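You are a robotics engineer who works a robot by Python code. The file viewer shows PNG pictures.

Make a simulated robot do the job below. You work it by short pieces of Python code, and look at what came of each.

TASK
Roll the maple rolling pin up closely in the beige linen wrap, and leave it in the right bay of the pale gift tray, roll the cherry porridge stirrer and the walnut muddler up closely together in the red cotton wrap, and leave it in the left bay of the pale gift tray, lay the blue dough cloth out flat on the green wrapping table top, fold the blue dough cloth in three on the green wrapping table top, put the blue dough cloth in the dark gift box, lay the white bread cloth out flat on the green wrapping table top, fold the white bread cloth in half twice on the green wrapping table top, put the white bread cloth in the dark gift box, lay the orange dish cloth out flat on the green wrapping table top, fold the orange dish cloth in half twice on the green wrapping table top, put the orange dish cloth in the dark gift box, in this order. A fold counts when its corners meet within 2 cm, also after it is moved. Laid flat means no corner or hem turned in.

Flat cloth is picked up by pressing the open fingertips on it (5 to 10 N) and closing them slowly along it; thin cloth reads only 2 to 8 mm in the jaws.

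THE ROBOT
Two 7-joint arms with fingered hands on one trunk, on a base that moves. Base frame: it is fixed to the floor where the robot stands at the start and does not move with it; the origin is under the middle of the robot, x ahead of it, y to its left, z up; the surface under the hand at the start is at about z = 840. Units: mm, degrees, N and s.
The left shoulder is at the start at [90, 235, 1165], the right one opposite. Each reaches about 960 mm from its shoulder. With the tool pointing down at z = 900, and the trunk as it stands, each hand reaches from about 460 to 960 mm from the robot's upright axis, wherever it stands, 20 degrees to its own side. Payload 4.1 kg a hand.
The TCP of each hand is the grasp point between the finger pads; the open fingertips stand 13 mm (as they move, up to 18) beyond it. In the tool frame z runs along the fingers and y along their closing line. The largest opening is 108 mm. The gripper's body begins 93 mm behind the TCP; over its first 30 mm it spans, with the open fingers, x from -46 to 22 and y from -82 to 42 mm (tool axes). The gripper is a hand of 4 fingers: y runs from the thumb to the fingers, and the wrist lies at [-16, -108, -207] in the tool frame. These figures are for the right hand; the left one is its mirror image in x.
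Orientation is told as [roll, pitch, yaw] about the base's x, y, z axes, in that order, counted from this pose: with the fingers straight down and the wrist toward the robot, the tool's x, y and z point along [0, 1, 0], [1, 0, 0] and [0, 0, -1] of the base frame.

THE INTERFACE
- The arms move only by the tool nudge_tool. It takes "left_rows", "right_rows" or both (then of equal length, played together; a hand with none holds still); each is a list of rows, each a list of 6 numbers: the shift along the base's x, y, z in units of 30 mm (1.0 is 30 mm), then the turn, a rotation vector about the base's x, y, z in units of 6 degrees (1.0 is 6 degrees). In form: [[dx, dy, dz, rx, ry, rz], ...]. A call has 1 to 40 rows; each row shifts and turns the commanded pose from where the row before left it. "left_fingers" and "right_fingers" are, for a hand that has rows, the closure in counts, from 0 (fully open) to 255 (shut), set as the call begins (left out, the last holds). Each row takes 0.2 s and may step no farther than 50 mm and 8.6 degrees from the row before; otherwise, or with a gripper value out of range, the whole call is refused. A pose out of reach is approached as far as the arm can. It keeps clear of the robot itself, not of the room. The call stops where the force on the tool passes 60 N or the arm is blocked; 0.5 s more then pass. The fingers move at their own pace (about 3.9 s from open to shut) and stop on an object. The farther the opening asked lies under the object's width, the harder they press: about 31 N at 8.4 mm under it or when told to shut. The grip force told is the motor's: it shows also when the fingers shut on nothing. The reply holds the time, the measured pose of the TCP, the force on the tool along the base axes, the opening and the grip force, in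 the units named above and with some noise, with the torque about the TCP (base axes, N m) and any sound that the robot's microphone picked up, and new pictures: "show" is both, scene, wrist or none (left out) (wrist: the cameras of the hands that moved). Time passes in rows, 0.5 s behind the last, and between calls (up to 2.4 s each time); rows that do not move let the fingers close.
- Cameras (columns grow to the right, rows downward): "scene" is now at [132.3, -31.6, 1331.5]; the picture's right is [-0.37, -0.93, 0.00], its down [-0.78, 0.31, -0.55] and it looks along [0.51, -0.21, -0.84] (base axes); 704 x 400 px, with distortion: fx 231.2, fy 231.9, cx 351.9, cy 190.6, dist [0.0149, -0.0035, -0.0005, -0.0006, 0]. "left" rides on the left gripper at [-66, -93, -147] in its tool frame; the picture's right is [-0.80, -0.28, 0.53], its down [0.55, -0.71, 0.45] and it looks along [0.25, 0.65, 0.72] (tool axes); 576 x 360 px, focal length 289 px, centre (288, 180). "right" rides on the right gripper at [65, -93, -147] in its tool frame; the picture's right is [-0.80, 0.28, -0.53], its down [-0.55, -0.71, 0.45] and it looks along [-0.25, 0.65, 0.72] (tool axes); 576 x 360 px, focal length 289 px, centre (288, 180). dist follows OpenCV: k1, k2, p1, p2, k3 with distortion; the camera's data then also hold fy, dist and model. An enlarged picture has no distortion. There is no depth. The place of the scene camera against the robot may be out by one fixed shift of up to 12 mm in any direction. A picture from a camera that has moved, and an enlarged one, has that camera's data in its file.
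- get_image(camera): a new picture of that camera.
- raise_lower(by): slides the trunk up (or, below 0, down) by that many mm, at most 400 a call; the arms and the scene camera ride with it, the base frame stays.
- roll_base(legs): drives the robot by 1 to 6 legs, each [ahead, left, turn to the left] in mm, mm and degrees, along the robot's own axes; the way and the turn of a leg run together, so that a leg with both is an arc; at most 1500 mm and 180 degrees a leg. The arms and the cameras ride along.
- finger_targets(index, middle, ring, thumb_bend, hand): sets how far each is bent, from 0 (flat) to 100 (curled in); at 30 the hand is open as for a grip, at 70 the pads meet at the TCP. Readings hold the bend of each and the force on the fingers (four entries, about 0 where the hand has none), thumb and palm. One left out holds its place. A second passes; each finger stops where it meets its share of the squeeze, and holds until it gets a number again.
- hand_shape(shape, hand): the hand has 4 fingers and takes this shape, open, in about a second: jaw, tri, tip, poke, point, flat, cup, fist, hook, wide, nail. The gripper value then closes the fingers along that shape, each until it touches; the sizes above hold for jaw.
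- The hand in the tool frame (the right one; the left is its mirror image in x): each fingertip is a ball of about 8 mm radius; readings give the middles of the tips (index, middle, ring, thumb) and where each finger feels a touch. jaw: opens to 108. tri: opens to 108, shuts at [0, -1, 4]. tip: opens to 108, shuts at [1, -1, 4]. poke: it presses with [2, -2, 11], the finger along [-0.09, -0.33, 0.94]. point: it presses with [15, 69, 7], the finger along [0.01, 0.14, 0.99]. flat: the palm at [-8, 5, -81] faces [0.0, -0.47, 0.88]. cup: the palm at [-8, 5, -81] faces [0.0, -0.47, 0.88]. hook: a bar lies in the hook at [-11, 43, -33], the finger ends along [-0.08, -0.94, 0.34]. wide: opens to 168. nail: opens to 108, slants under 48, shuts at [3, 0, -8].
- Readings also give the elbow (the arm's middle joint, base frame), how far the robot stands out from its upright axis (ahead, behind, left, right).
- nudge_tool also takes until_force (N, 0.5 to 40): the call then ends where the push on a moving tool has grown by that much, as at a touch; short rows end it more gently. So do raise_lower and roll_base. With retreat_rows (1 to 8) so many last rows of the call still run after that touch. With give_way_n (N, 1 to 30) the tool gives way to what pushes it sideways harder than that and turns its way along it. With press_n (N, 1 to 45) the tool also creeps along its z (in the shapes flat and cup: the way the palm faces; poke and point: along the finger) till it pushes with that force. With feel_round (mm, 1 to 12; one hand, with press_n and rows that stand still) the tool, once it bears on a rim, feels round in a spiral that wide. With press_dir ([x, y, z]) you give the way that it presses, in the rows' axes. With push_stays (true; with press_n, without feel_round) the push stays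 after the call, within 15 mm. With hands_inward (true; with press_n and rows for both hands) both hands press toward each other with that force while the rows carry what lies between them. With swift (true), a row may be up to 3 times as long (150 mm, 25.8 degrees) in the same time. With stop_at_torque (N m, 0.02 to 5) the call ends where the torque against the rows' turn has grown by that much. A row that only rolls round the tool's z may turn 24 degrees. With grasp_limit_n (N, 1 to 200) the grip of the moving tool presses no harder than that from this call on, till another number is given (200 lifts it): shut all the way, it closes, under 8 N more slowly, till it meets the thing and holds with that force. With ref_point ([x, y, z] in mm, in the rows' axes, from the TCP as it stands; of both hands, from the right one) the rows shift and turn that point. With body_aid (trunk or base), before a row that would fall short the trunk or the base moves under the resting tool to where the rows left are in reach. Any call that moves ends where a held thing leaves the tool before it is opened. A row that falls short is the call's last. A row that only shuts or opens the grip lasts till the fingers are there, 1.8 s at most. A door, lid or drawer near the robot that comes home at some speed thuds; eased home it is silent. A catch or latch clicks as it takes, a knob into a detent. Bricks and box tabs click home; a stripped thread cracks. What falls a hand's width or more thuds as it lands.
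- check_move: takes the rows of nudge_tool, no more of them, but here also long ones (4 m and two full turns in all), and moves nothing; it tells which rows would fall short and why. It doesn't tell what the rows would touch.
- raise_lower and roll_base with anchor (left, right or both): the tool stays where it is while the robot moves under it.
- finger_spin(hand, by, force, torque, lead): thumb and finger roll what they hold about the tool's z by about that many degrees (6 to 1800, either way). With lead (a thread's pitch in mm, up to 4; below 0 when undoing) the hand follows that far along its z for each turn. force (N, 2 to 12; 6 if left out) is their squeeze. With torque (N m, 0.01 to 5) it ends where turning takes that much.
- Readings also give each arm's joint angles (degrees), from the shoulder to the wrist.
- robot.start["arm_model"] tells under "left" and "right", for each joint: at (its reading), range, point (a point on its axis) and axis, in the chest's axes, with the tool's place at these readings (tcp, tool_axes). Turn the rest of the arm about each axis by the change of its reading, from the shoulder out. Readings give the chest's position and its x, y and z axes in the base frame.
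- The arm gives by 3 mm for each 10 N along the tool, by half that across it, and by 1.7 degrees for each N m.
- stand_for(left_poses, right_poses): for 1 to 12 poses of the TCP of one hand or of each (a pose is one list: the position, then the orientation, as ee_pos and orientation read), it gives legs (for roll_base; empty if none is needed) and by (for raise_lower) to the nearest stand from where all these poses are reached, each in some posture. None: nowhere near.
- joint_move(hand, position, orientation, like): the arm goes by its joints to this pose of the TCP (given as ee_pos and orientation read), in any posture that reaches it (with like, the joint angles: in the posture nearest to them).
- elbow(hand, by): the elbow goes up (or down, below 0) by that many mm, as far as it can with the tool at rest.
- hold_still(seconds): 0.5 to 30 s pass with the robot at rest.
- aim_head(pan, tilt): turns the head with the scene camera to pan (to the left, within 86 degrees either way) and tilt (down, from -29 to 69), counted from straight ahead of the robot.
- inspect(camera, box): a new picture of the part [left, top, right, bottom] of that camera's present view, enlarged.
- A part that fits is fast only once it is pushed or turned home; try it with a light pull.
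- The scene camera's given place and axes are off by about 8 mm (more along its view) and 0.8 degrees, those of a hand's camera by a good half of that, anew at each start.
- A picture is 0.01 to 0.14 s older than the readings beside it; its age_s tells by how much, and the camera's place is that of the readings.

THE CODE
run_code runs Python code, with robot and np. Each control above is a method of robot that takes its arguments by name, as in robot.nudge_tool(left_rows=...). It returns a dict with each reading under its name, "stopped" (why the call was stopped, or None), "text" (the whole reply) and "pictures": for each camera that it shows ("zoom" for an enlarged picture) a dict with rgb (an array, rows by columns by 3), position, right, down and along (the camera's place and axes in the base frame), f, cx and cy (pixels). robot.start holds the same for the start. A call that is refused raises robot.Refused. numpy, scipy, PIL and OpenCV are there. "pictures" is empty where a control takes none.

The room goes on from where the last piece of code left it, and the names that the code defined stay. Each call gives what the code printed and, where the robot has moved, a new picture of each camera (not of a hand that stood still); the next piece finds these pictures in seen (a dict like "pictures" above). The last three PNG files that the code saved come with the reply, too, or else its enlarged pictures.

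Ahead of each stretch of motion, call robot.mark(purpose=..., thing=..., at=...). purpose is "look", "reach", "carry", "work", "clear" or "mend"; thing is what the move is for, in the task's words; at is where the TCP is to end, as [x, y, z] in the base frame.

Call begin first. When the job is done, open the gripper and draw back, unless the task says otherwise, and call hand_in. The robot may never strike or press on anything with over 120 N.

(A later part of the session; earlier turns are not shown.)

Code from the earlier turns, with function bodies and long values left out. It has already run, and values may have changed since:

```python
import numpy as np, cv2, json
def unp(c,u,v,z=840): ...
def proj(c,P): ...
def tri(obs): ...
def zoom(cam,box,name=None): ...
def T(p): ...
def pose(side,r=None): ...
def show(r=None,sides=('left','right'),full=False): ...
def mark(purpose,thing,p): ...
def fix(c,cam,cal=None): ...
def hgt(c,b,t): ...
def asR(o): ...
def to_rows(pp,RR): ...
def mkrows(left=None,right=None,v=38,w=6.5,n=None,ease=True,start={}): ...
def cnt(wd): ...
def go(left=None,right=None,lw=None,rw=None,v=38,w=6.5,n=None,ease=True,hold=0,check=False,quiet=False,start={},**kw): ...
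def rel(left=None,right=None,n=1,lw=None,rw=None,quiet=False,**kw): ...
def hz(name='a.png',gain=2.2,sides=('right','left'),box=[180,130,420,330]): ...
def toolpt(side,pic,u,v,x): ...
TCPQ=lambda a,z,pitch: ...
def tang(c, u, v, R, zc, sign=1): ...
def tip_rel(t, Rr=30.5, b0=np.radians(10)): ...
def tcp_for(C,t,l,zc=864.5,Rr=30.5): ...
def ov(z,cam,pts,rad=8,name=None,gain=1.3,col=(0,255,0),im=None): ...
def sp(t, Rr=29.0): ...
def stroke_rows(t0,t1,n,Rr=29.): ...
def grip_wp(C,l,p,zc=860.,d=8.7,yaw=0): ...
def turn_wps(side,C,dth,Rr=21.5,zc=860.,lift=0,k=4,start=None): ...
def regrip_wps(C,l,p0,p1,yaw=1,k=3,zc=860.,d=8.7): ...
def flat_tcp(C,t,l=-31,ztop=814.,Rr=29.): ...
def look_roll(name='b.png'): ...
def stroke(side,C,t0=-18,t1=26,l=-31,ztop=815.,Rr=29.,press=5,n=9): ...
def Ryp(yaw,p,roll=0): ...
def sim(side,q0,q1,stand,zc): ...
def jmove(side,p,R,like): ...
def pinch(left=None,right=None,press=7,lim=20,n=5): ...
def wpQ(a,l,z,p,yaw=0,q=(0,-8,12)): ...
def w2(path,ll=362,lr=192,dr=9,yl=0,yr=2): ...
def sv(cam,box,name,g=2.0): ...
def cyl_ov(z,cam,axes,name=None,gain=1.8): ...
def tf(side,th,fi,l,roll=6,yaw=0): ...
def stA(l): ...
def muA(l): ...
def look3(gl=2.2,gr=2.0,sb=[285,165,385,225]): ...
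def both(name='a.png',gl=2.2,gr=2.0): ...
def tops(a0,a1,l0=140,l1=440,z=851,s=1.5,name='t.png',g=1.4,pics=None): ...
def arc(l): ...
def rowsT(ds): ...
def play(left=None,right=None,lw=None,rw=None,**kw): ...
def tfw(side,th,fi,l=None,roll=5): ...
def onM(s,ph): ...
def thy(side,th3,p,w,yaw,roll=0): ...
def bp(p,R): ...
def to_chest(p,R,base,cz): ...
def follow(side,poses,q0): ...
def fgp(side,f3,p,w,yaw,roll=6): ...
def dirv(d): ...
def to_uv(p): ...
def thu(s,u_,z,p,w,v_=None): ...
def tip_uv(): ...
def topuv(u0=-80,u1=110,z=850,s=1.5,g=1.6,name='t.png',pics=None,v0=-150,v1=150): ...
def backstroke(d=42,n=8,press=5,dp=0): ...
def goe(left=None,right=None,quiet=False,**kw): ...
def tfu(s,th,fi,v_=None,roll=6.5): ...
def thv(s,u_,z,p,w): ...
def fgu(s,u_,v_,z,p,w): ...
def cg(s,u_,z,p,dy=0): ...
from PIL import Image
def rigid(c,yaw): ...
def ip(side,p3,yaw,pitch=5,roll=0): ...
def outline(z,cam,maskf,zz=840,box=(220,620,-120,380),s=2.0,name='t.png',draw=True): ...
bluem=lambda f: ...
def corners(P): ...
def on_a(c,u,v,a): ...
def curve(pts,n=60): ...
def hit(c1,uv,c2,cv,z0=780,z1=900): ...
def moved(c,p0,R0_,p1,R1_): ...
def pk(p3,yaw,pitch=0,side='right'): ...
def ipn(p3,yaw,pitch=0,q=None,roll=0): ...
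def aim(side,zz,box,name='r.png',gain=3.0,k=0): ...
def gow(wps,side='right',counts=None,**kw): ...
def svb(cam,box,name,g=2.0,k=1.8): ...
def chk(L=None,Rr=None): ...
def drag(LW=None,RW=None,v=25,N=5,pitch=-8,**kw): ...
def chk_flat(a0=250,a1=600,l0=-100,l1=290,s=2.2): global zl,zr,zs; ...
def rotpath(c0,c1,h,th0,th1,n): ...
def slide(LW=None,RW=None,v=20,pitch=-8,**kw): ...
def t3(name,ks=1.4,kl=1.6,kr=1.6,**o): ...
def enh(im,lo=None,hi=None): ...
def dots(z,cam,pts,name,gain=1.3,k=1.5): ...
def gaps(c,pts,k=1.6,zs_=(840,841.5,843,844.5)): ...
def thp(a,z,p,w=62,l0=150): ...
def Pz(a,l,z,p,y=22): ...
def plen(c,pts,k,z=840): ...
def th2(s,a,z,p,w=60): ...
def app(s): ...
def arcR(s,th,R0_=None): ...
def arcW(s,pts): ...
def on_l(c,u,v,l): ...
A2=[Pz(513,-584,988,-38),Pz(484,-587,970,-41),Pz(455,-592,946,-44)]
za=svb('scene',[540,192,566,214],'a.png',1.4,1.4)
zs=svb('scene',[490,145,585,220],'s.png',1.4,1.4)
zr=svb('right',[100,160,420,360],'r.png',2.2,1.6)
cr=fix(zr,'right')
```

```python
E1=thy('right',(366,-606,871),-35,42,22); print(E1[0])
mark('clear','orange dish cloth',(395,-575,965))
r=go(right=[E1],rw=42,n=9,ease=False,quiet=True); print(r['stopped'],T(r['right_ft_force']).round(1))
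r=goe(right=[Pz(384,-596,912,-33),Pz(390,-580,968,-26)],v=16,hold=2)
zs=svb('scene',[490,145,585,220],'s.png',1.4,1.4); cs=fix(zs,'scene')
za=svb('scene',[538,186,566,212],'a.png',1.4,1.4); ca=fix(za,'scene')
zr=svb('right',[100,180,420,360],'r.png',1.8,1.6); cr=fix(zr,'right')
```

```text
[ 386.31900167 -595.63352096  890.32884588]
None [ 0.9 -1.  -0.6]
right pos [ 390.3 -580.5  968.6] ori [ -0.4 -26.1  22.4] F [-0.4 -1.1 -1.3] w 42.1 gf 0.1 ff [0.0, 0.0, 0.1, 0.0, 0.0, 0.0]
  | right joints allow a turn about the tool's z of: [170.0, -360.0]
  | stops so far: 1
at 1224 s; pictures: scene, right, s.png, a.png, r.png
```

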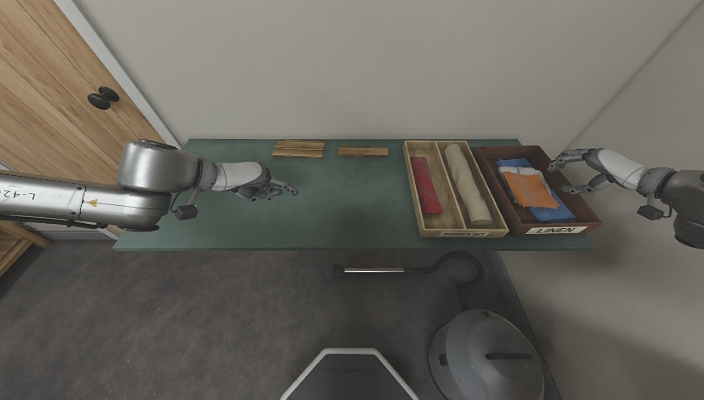

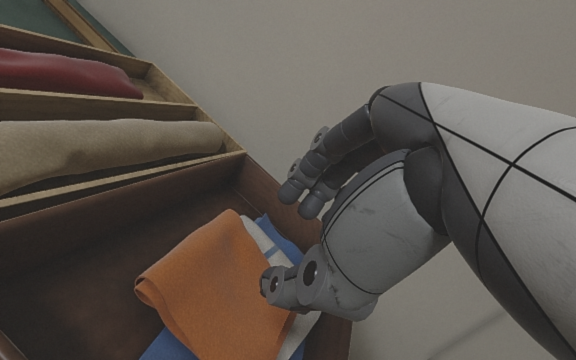

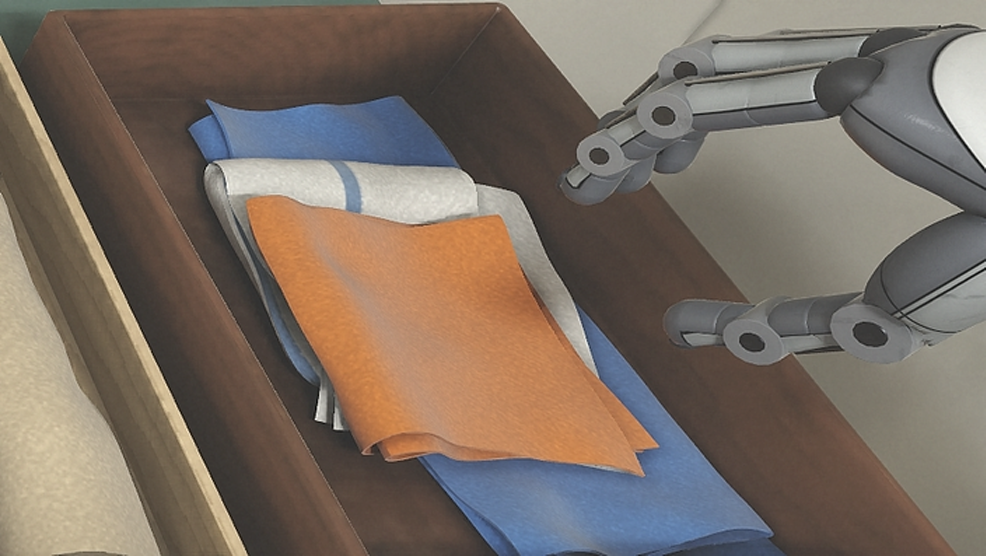

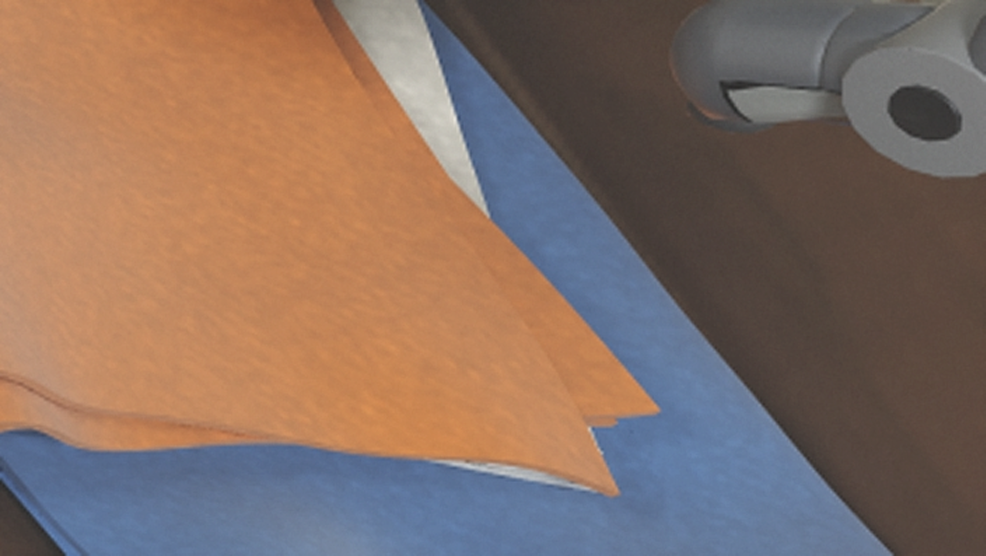

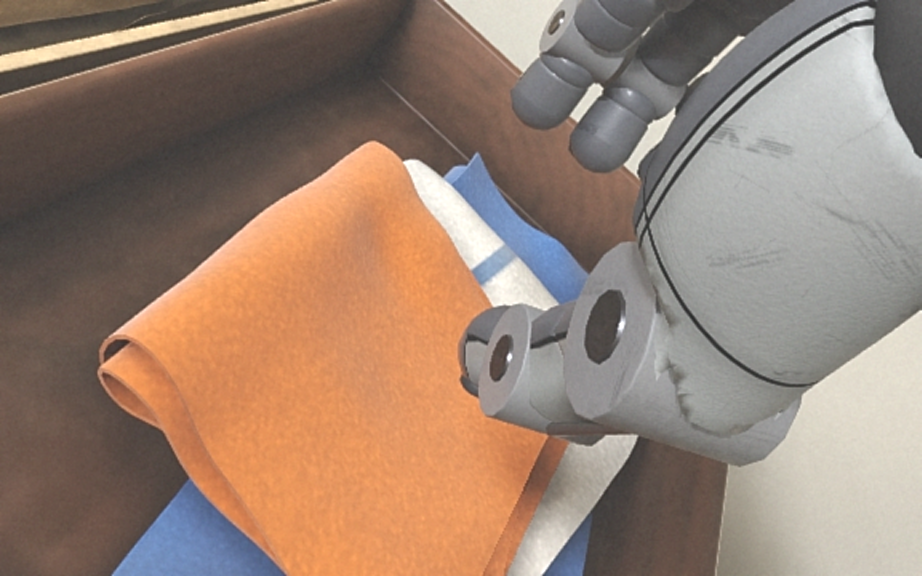

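```python
gaps(ca,[(598,427),(616,422),(660,411),(619,494)],k=1.4,zs_=(853,855,857,859))
im=cv2.resize(ca['rgb'],None,fx=1.4,fy=1.4,interpolation=cv2.INTER_CUBIC); Image.fromarray(im).save('ca.png')
r1=robot.get_image(camera='right'); Image.fromarray(cv2.resize(r1['pictures']['right']['rgb'],None,fx=2,fy=2,interpolation=cv2.INTER_CUBIC)).save('r.png')
r2=robot.get_image(camera='scene'); Image.fromarray(cv2.resize(r2['pictures']['scene']['rgb'],None,fx=2,fy=2,interpolation=cv2.INTER_CUBIC)).save('s.png')
show(full=True)
```

```text
[[378.2, -651.2], [377.7, -652.1], [378.3, -657.4], [362.3, -641.3]]
{'1-2': 2.3, '1-3': 7.4, '1-4': 19.7, '2-3': 5.7, '2-4': 19.3, '3-4': 22.8}
left pos [299.6 182.9 968.3] ori [  0.1  -7.3 -54.2] F [-0.3 -0.4  2.9] w 0.0 gf 0.1 ff [0.0, 0.1, 0.0, 0.0, 0.1, 0.1]
   q [80.8, 84.2, -114.5, 135.2, 20.1, -15.8, 59.5] elbow [  68.  550. 1326.] tips [[326.3, 120.0, 976.6], [298.7, 201.0, 1028.4], [311.0, 213.9, 1034.4], [308.4, 150.9, 1002.6]]
right pos [ 390.3 -580.5  968.6] ori [ -0.4 -26.1  22.4] F [-0.4 -1.1 -1.3] w 42.1 gf 0.1 ff [0.0, 0.0, 0.1, 0.0, 0.0, 0.0]
   q [-4.5, 80.7, -16.3, 85.7, -27.3, 23.5, 98.3] elbow [-108. -638. 1174.] tips [[412.6, -562.8, 977.3], [419.7, -579.8, 977.1], [424.1, -596.5, 981.5], [368.2, -591.4, 952.9]]
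  | right joints allow a turn about the tool's z of: [170.0, -360.0]
  | stops so far: 1
at 1224 s; pictures: ca.png, r.png, s.png
```

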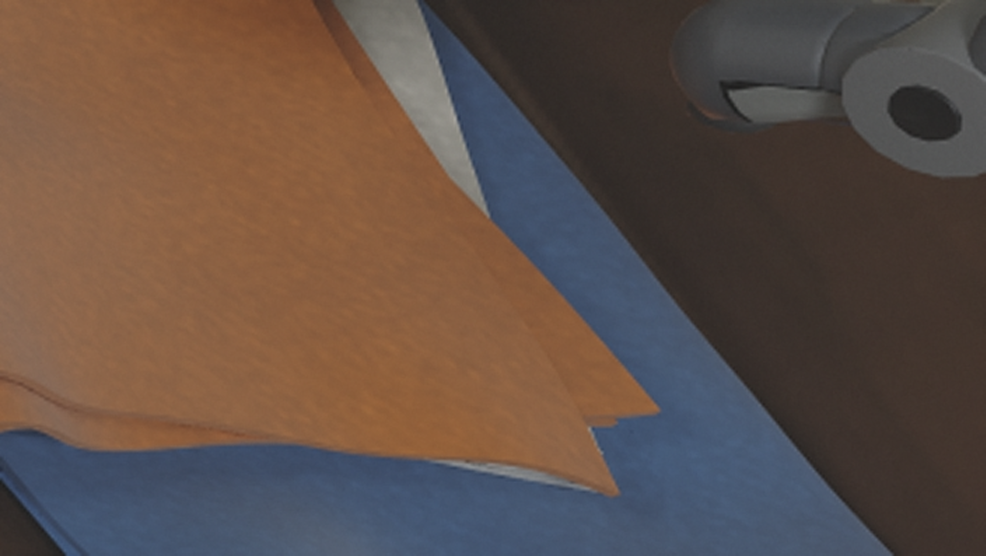

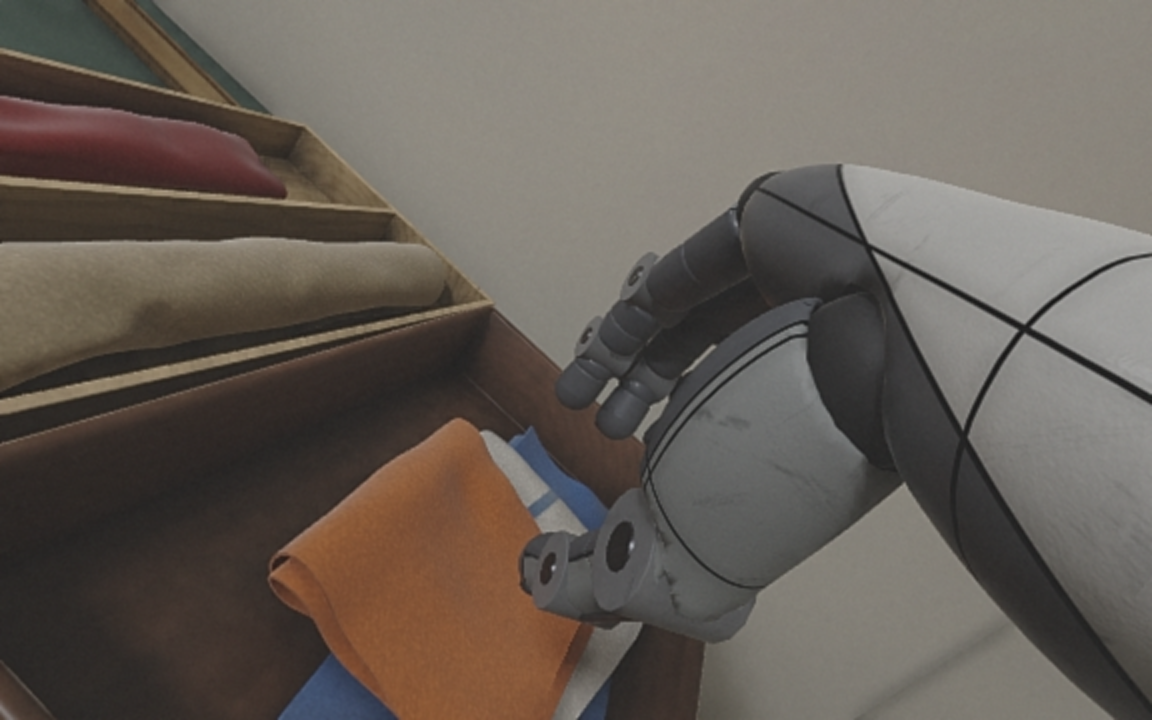

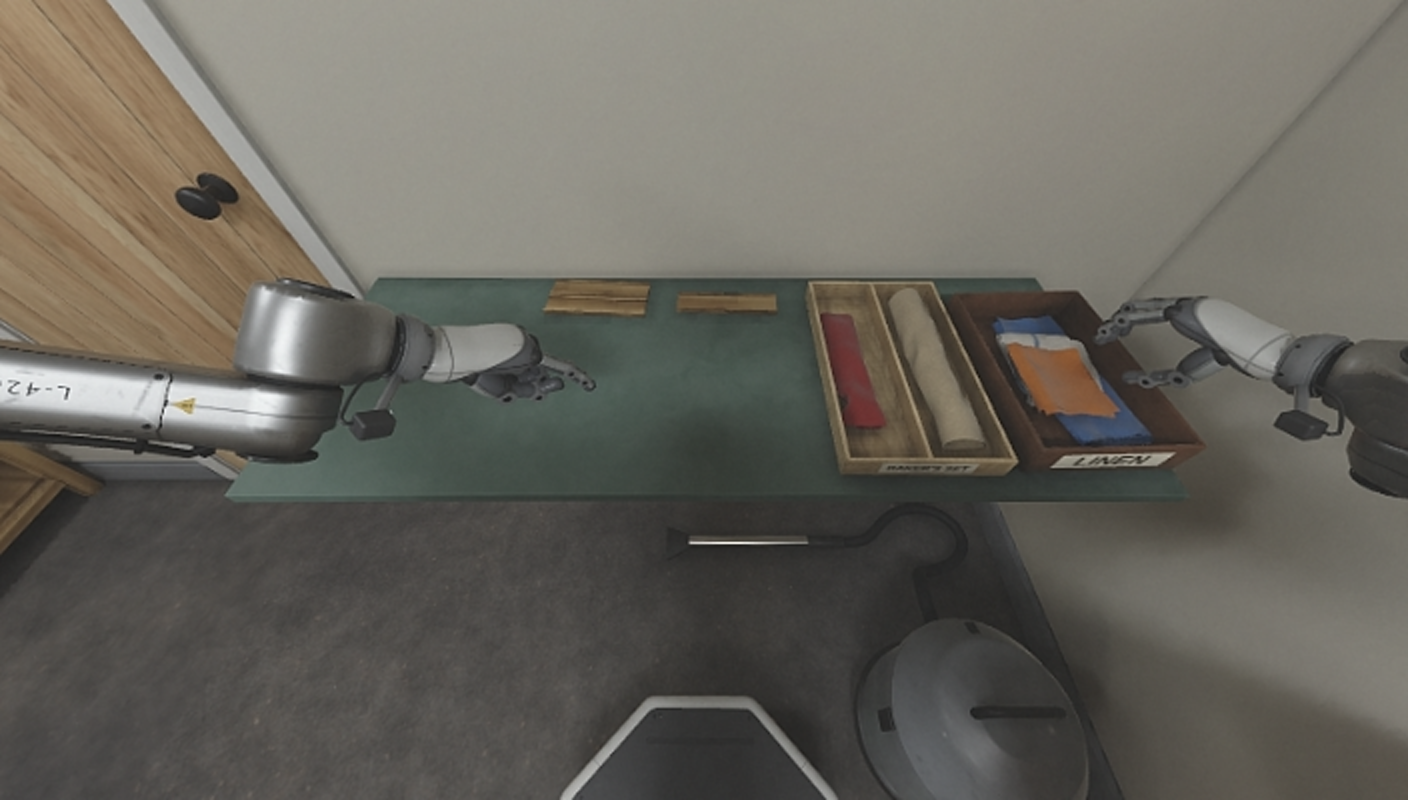

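```python
print({k:(np.round(v,3) if k!='rgb' else v.shape) for k,v in ca.items()})
zs1=svb('scene',(530,190,580,220),'a.png',1.6,1.4)
zs2=svb('scene',(480,145,610,235),'b.png',1.6,1.4)
print({k:(np.round(v,3) if k!='rgb' else v.shape) for k,v in zs1.items()})
```

```text
{'position': array([ -36.882,  -23.62 , 1434.051]), 'right': array([ 0.005, -1.   ,  0.003]), 'down': array([-0.776, -0.006, -0.63 ]), 'along': array([ 0.63 ,  0.   , -0.776]), 'f': np.float64(3514.5), 'cx': np.float64(-2667.6), 'cy': np.float64(70.9), 'age_s': np.float64(0.044), 'rgb': (397, 704, 3)}
{'position': array([ -53.6,   -4.5, 1434.9]), 'right': array([-0.343, -0.939, -0.001]), 'down': array([-0.722,  0.264, -0.64 ]), 'along': array([ 0.601, -0.219, -0.769]), 'f': np.float64(3086.4), 'cx': np.float64(-2338.0), 'cy': np.float64(6.6), 'age_s': np.float64(0.044), 'rgb': (397, 704, 3)}
at 1224 s; pictures: a.png, b.png
```

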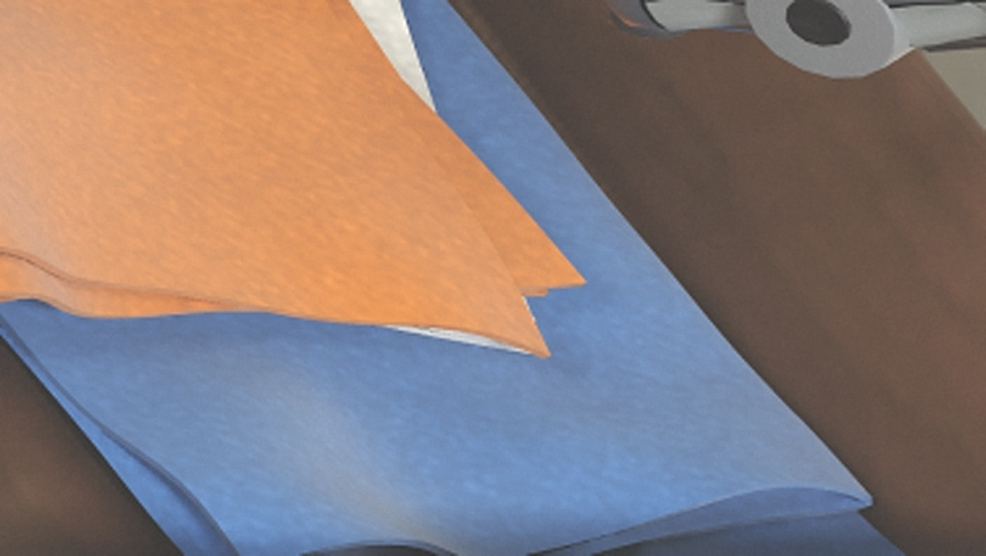

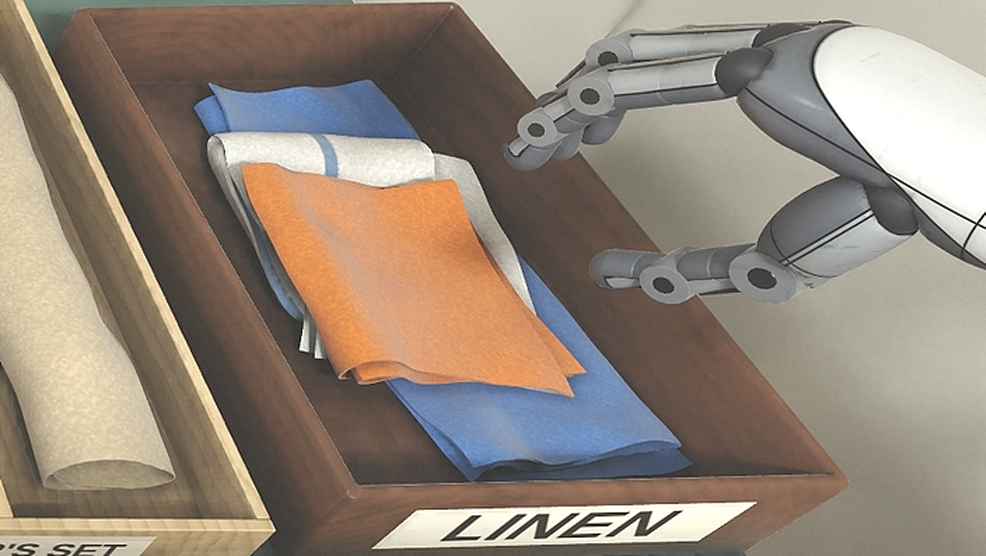

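```python
def camat(p,R,side='right'):
    s=1 if side=='right' else -1
    o=np.array([65*s,-93,-147.]); rt=np.array([-0.80,0.28*s,-0.53*s]); dn=np.array([-0.55*s,-0.71,0.45]); al=np.array([-0.25*s,0.65,0.72])
    return dict(position=p+R@o,right=R@rt,down=R@dn,along=R@al,f=289,cx=288,cy=180)
p,R=pose('right'); c=camat(p,R); print(c['position'],c['along'], proj(c,np.array([370,-650,857.])))
for a,l,z,pt,y in [(330,-600,990,-10,22),(300,-600,990,-10,22),(300,-620,990,-20,22),(280,-620,980,-15,22),(330,-640,980,-10,22),(340,-620,970,-5,22),(280,-600,1000,-26,22),(300,-620,1000,-5,22)]:
    p,R=Pz(a,l,z,pt,y); c=camat(p,R); print((a,l,z,pt,y),c['position'].round(),np.round(proj(c,np.array([370,-650,857.]))))
```

```text
[ 228.28650823 -575.89981517 1059.28498517] [ 0.92899347  0.10707036 -0.3590363 ] [254.1049723  425.27153096]
(330, -600, 990, -10, 22) [ 197. -584. 1119.] [265. 313.]
(300, -600, 990, -10, 22) [ 167. -584. 1119.] [280. 292.]
(300, -620, 990, -20, 22) [ 148. -611. 1096.] [258. 301.]
(280, -620, 980, -15, 22) [ 137. -608. 1098.] [276. 274.]
(330, -640, 980, -10, 22) [ 197. -624. 1109.] [243. 279.]
(340, -620, 970, -5, 22) [ 218. -599. 1108.] [260. 288.]
(280, -600, 1000, -26, 22) [ 118. -595. 1091.] [269. 322.]
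(300, -620, 1000, -5, 22) [ 178. -599. 1138.] [268. 270.]
at 1224 s; pictures: none, as the robot has not moved
```

```python
W=[Pz(315,-615,985,-10)]
chk(None,W)
mark('clear','orange dish cloth',W[0][0])
r=goe(right=W,rw=108,v=30,hold=2)
c=camat(*pose('right')); uv=proj(c,np.array([370,-650,857.])); print(uv)
u,v=uv
zr=svb('right',(u-48,v-30,u+48,v+30),'a.png',1.8,1.6); cr=fix(zr,'right')
zr2=svb('right',(u-150,max(v-150,0),u+106,min(v+40,360)),'b.png',1.8,1.6); cr2=fix(zr2,'right')
zs1=svb('scene',(535,192,575,215),'c.png',1.6,1.4); cs=fix(zs1,'scene')
```

```text
every row is in reach
right pos [ 315.9 -615.3  984.7] ori [ 0.3 -9.9 21.9] F [ 0.  -0.3  0.2] w 105.8 gf 0.1 ff [0.1, 0.1, 0.0, 0.0, 0.0, 0.1]
  | right joints allow a turn about the tool's z of: [20.0, -310.0]
  | stops so far: 1
[265.6976332  289.64876817]
at 1225 s; pictures: scene, right, a.png, b.png, c.png
```

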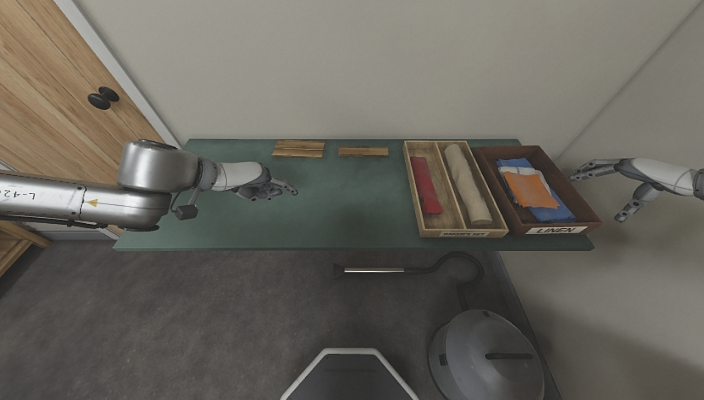

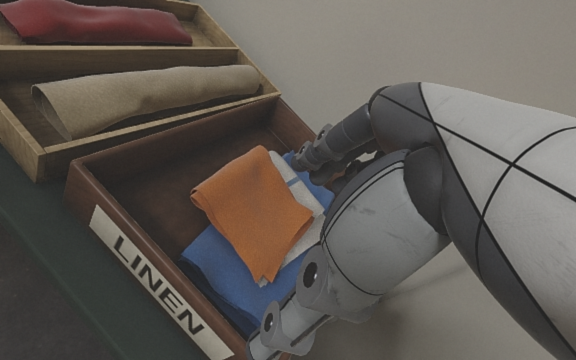

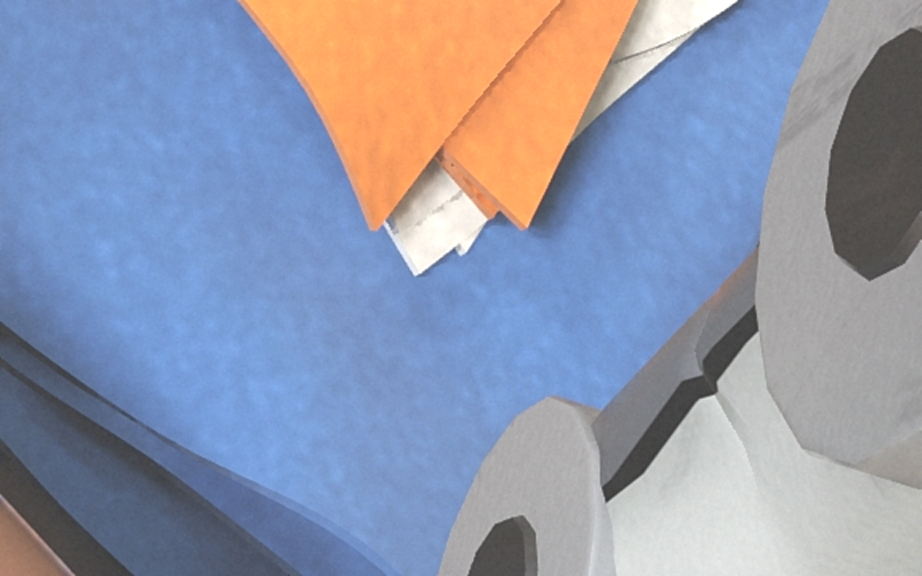

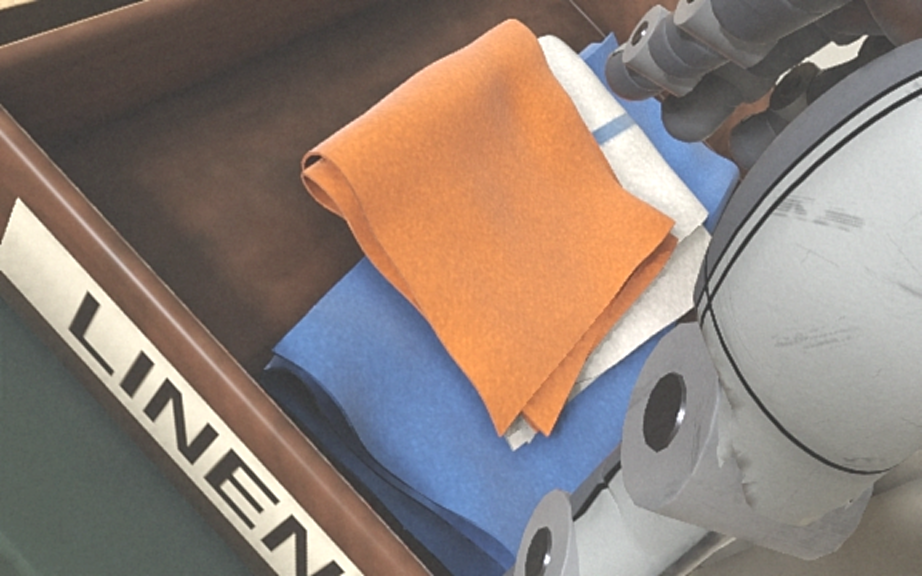

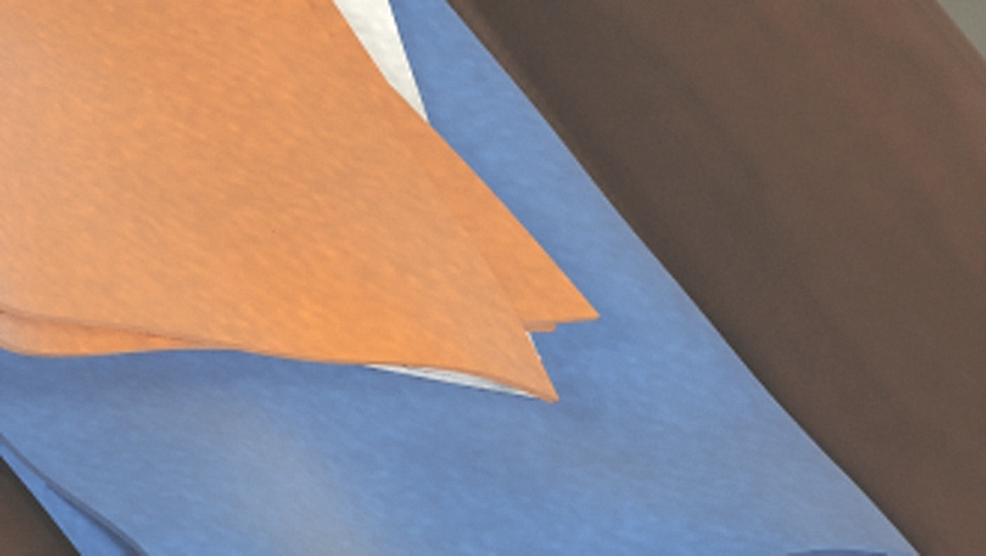

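```python
P4=t3('o4',s=(557,400),r=(376,230))
P3=t3('o3',s=(599,316),r=(526,230))
P2=t3('o2',s=(555,327),r=(497,213))
P1=t3('o1',s=(538,332),r=(490,220))
import itertools
Q=[P1,P2,P3,P4]
print({f'{i+1}-{j+1}':round(float(np.linalg.norm(Q[i]-Q[j])),1) for i in range(4) for j in range(i+1,4)})
for uv in [(416,275),(463,255),(388,228)]:
    print(uv,[unp(cr,uv[0]/1.6,uv[1]/1.6,z).round(1).tolist() for z in (850,853)])
```

```text
o4 [ 361.7 -639.5  861.1] [[-0.1, -3.8], [-3.5, 3.3]]
o3 [ 374.7 -651.5  862.9] [[0.1, -2.5], [-2.3, 2.1]]
o2 [ 376.  -648.6  859. ] [[0.1, -4.2], [-3.7, 3.4]]
o1 [ 377.3 -649.1  855.7] [[0.1, -3.7], [-3.3, 3.0]]
{'1-2': 3.6, '1-3': 8.0, '1-4': 19.2, '2-3': 5.0, '2-4': 17.1, '3-4': 17.8}
(416, 275) [[370.6, -647.8, 850.0], [368.4, -647.3, 853.0]]
(463, 255) [[376.8, -650.5, 850.0], [374.6, -649.9, 853.0]]
(388, 228) [[371.9, -642.2, 850.0], [369.7, -641.7, 853.0]]
at 1225 s; pictures: none, as the robot has not moved
```

```python
def lastcam(name):
    r=robot.get_image(camera=name); return r['pictures'][name]
L=fix(lastcam('left'),'left'); uvl=proj(L,np.array([370,-645,858.])); print(uvl, L['position'])
Rr=fix(lastcam('right'),'right'); uvr=proj(Rr,np.array([370,-645,858.])); print(uvr)
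u,v=uvr
acc=[]
for i in range(4):
    z=zoom('right',(u-20,v-13,u+20,v+12)); acc.append(z['rgb'].astype(float))
im=np.mean(acc,0); cr=fix(z,'right'); Image.fromarray(cv2.resize(np.clip(im*1.6,0,255).astype(np.uint8),None,fx=1.6,fy=1.6,interpolation=cv2.INTER_CUBIC)).save('a.png')
acc=[]
for i in range(4):
    z=zoom('scene',(546,200,566,212)); acc.append(z['rgb'].astype(float))
im=np.mean(acc,0); cs=fix(z,'scene'); Image.fromarray(cv2.resize(np.clip(im*1.6,0,255).astype(np.uint8),None,fx=1.4,fy=1.4,interpolation=cv2.INTER_CUBIC)).save('b.png')
if 0<uvl[0]<576 and 0<uvl[1]<360:
    u,v=uvl
    zl=svb('left',(max(u-40,0),max(v-25,0),min(u+40,576),min(v+25,360)),'c.png',1.8,1.6); cl=fix(zl,'left')
```

```text
[399.59805725 -84.99097719] [ 180.98893811  237.55138916 1103.71747084]
[262.20730134 283.28084766]
at 1225 s; pictures: a.png, b.png
```

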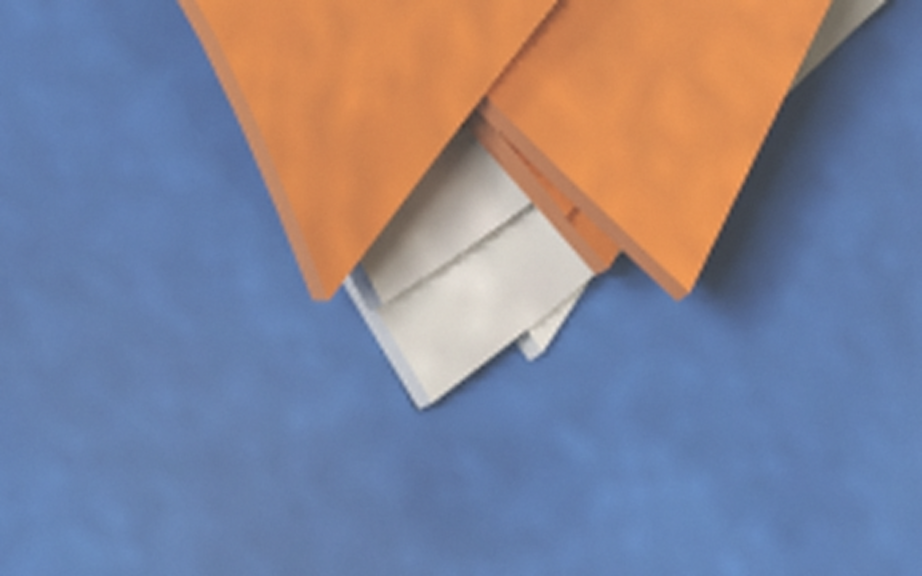

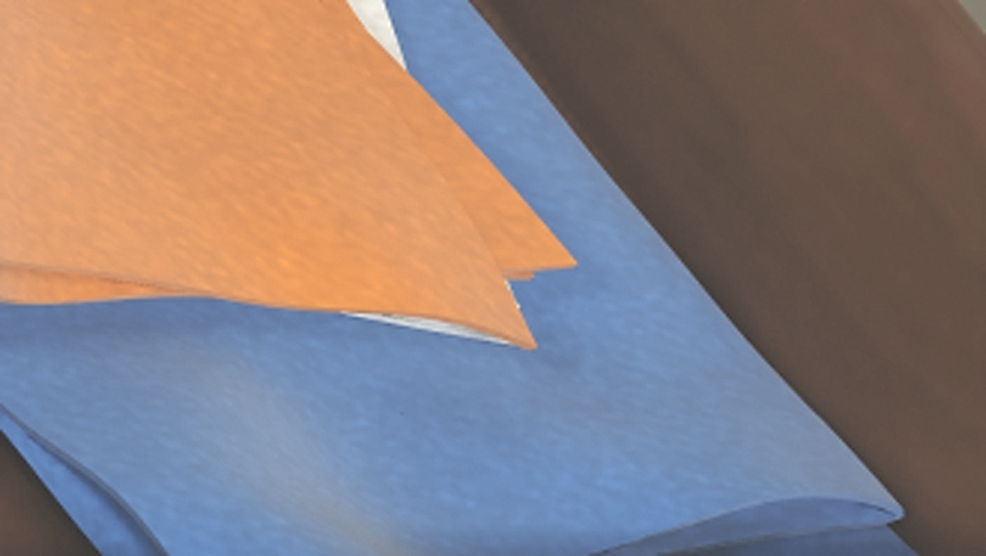

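```python
acc=[zoom('scene',(546,200,566,212))['rgb'].astype(float) for i in range(10)]
im=np.mean(acc,0); crop=im[170:260,330:430]
Image.fromarray(cv2.resize(np.clip((crop-30)*2.2,0,255).astype(np.uint8),None,fx=8,fy=8,interpolation=cv2.INTER_CUBIC)).save('b.png')
u,v=uvr
acc=[zoom('right',(u-20,v-13,u+20,v+12))['rgb'].astype(float) for i in range(10)]
im=np.mean(acc,0); crop=im[50:270,180:450]
Image.fromarray(cv2.resize(np.clip((crop-30)*2.0,0,255).astype(np.uint8),None,fx=4,fy=4,interpolation=cv2.INTER_CUBIC)).save('a.png')
```

```text
at 1225 s; pictures: b.png, a.png
```

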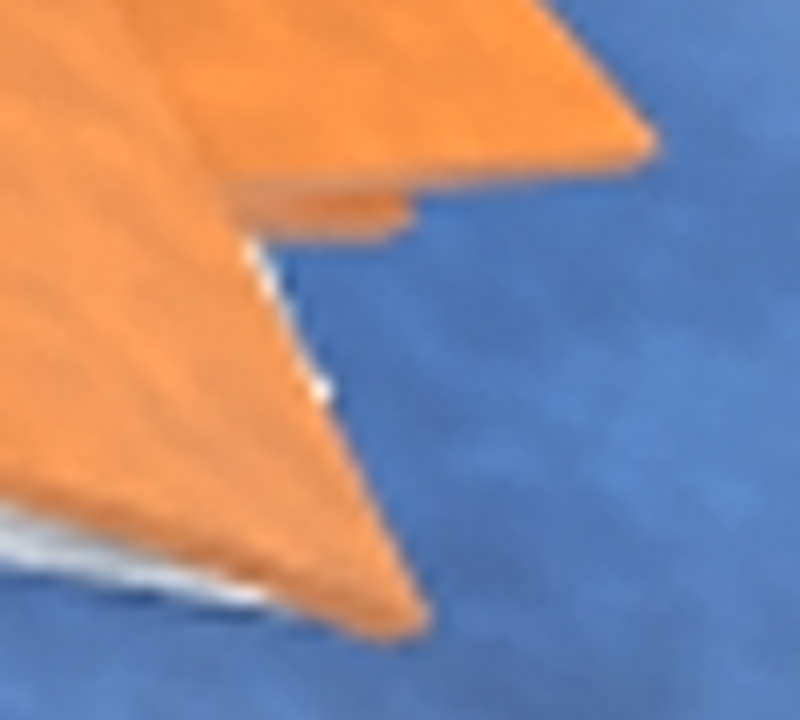

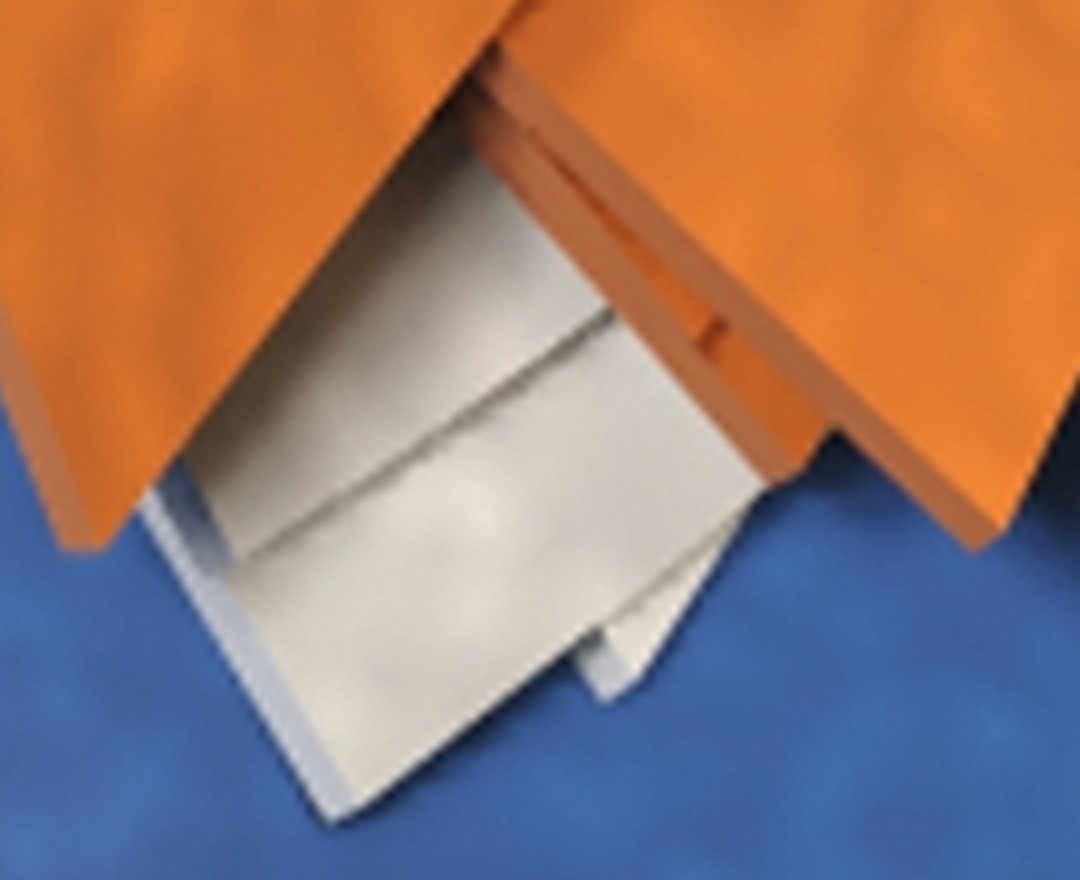

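```python
def pk(s,r): return [(cs,330+(s[0]+.5)/8-.5,170+(s[1]+.5)/8-.5),(cr,180+(r[0]+.5)/4-.5,50+(r[1]+.5)/4-.5)]
obs={'o1':((402,228),(785,481)),'o2':((330,222),(695,358)),'o3':((648,158),(990,542)),'o4':((412,630),(80,550))}
Q=[]
for k,(s,r_) in obs.items():
    P,e=tri(pk(s,r_)); Q.append(P); print(k,P.round(1),e)
print({f'{i+1}-{j+1}':(round(float(np.linalg.norm(Q[i]-Q[j])),1),round(float(np.linalg.norm((Q[i]-Q[j])[:2])),1)) for i in range(4) for j in range(i+1,4)})
for nm,uv in {'w_a':(340,818),'w_b':(620,692),'w_c':(228,570)}.items():
    print(nm,[unp(cr,180+uv[0]/4,50+uv[1]/4,z).round(1).tolist() for z in (853,856)])
print(tri(pk((322,398),(340,818))))
```

```text
o1 [ 375.7 -648.6  858.3] [array([ 0.1, -2.7]), array([-5.9,  5.4])]
o2 [ 375.2 -645.8  859.4] [array([ 0.1, -2.9]), array([-6.3,  5.8])]
o3 [ 374.9 -651.3  862.6] [array([ 0.1, -2.8]), array([-6.1,  5.5])]
o4 [ 361.7 -639.3  860.9] [array([-0.1, -3.1]), array([-6.7,  6.5])]
{'1-2': (3.1, 2.9), '1-3': (5.2, 2.8), '1-4': (17.0, 16.8), '2-3': (6.4, 5.6), '2-4': (15.0, 14.9), '3-4': (17.9, 17.8)}
w_a [[368.5, -647.3, 853.0], [366.3, -646.8, 856.0]]
w_b [[374.7, -649.8, 853.0], [372.5, -649.3, 856.0]]
w_c [[370.2, -643.0, 853.0], [368.0, -642.4, 856.0]]
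(array([ 370.85387945, -647.4849377 ,  853.239051  ]), [array([ 0.4, 10.3]), array([ 21.6, -21.4])])
at 1225 s; pictures: none, as the robot has not moved
```

```python
u,v=uvr
acc=[]
for i in range(4):
    z=zoom('right',(u-22,v-82,u+106,v+10)); acc.append(z['rgb'].astype(float))
cw=fix(z,'right'); im=np.mean(acc,0); print(im.shape)
Image.fromarray(cv2.resize(np.clip(im*1.5,0,255).astype(np.uint8),None,fx=2,fy=2,interpolation=cv2.INTER_CUBIC)).save('a.png')
zb=svb('scene',(490,150,550,184),'b.png',1.6,1.6); csb=fix(zb,'scene')
zc=svb('scene',(520,196,590,232),'c.png',1.8,1.6); csc=fix(zc,'scene')
```

```text
(360, 576, 3)
at 1225 s; pictures: a.png, b.png, c.png
```

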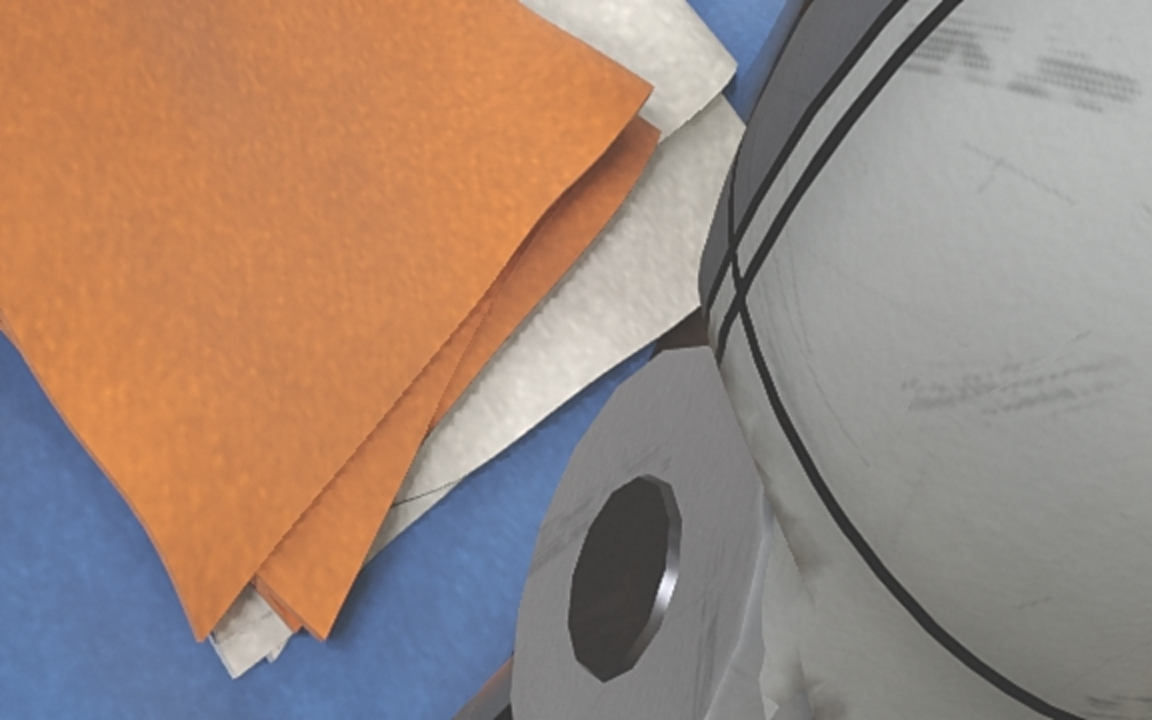

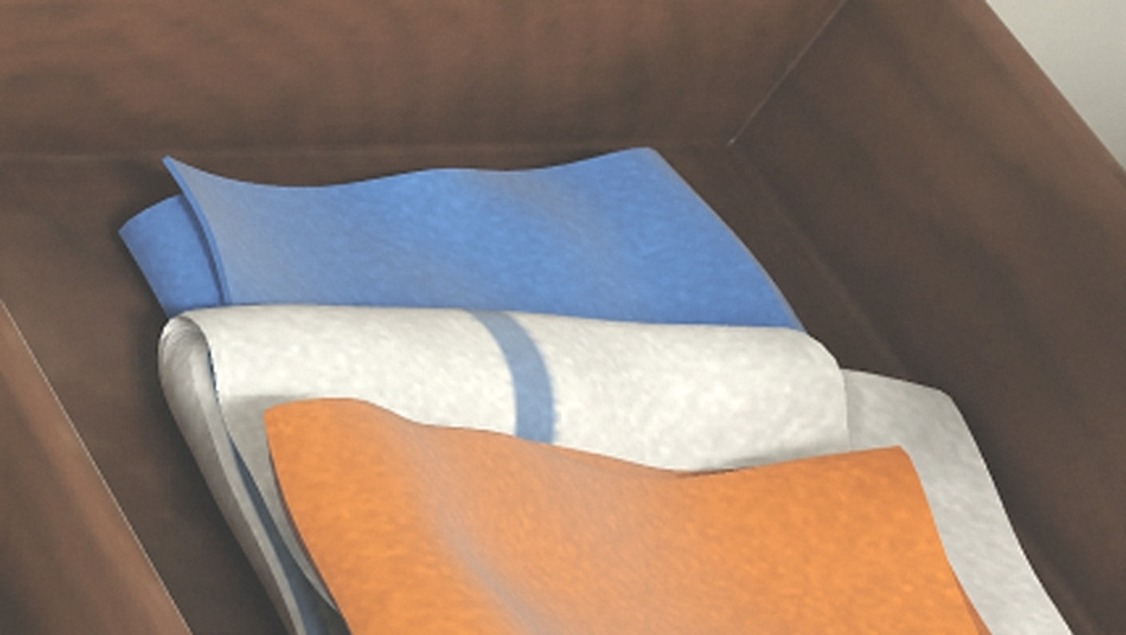

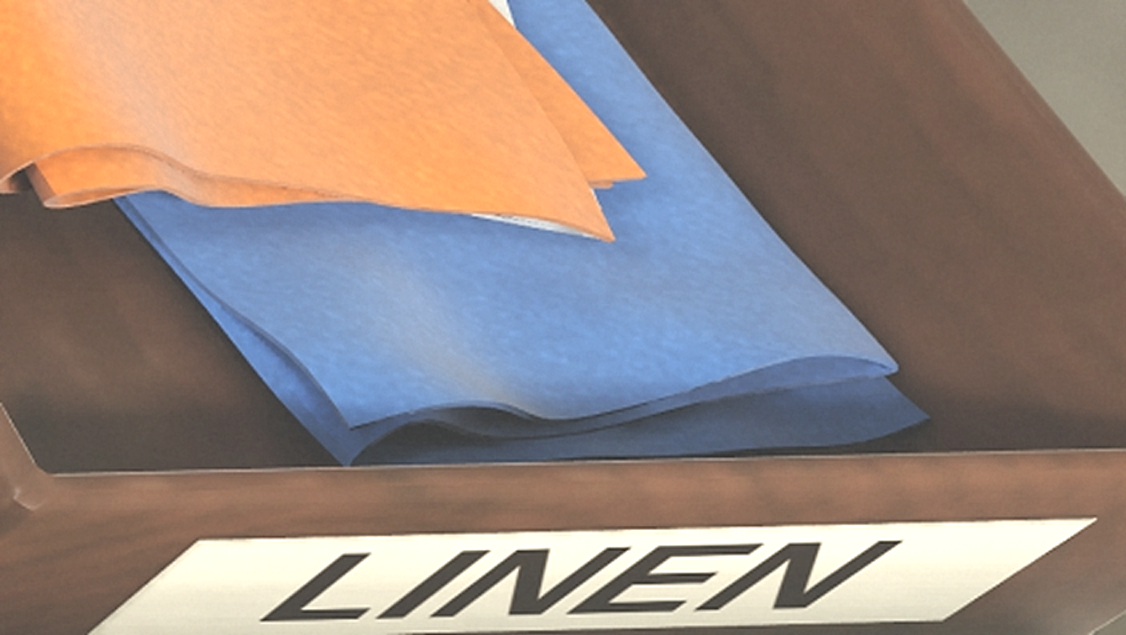

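```python
uv=proj(Rr,np.array([575,-545,856.])); print(uv)
u,v=uv
zr=svb('right',(u-32,v-20,u+32,v+20),'a.png',2.2,1.6); cr=fix(zr,'right')
zt=svb('scene',(390,130,530,245),'b.png',1.6,1.6)
zt=svb('right',(0,0,300,190),'c.png',1.7,1.8)
```

```text
[288.63345948 152.66963349]
at 1225 s; pictures: a.png, b.png, c.png
```

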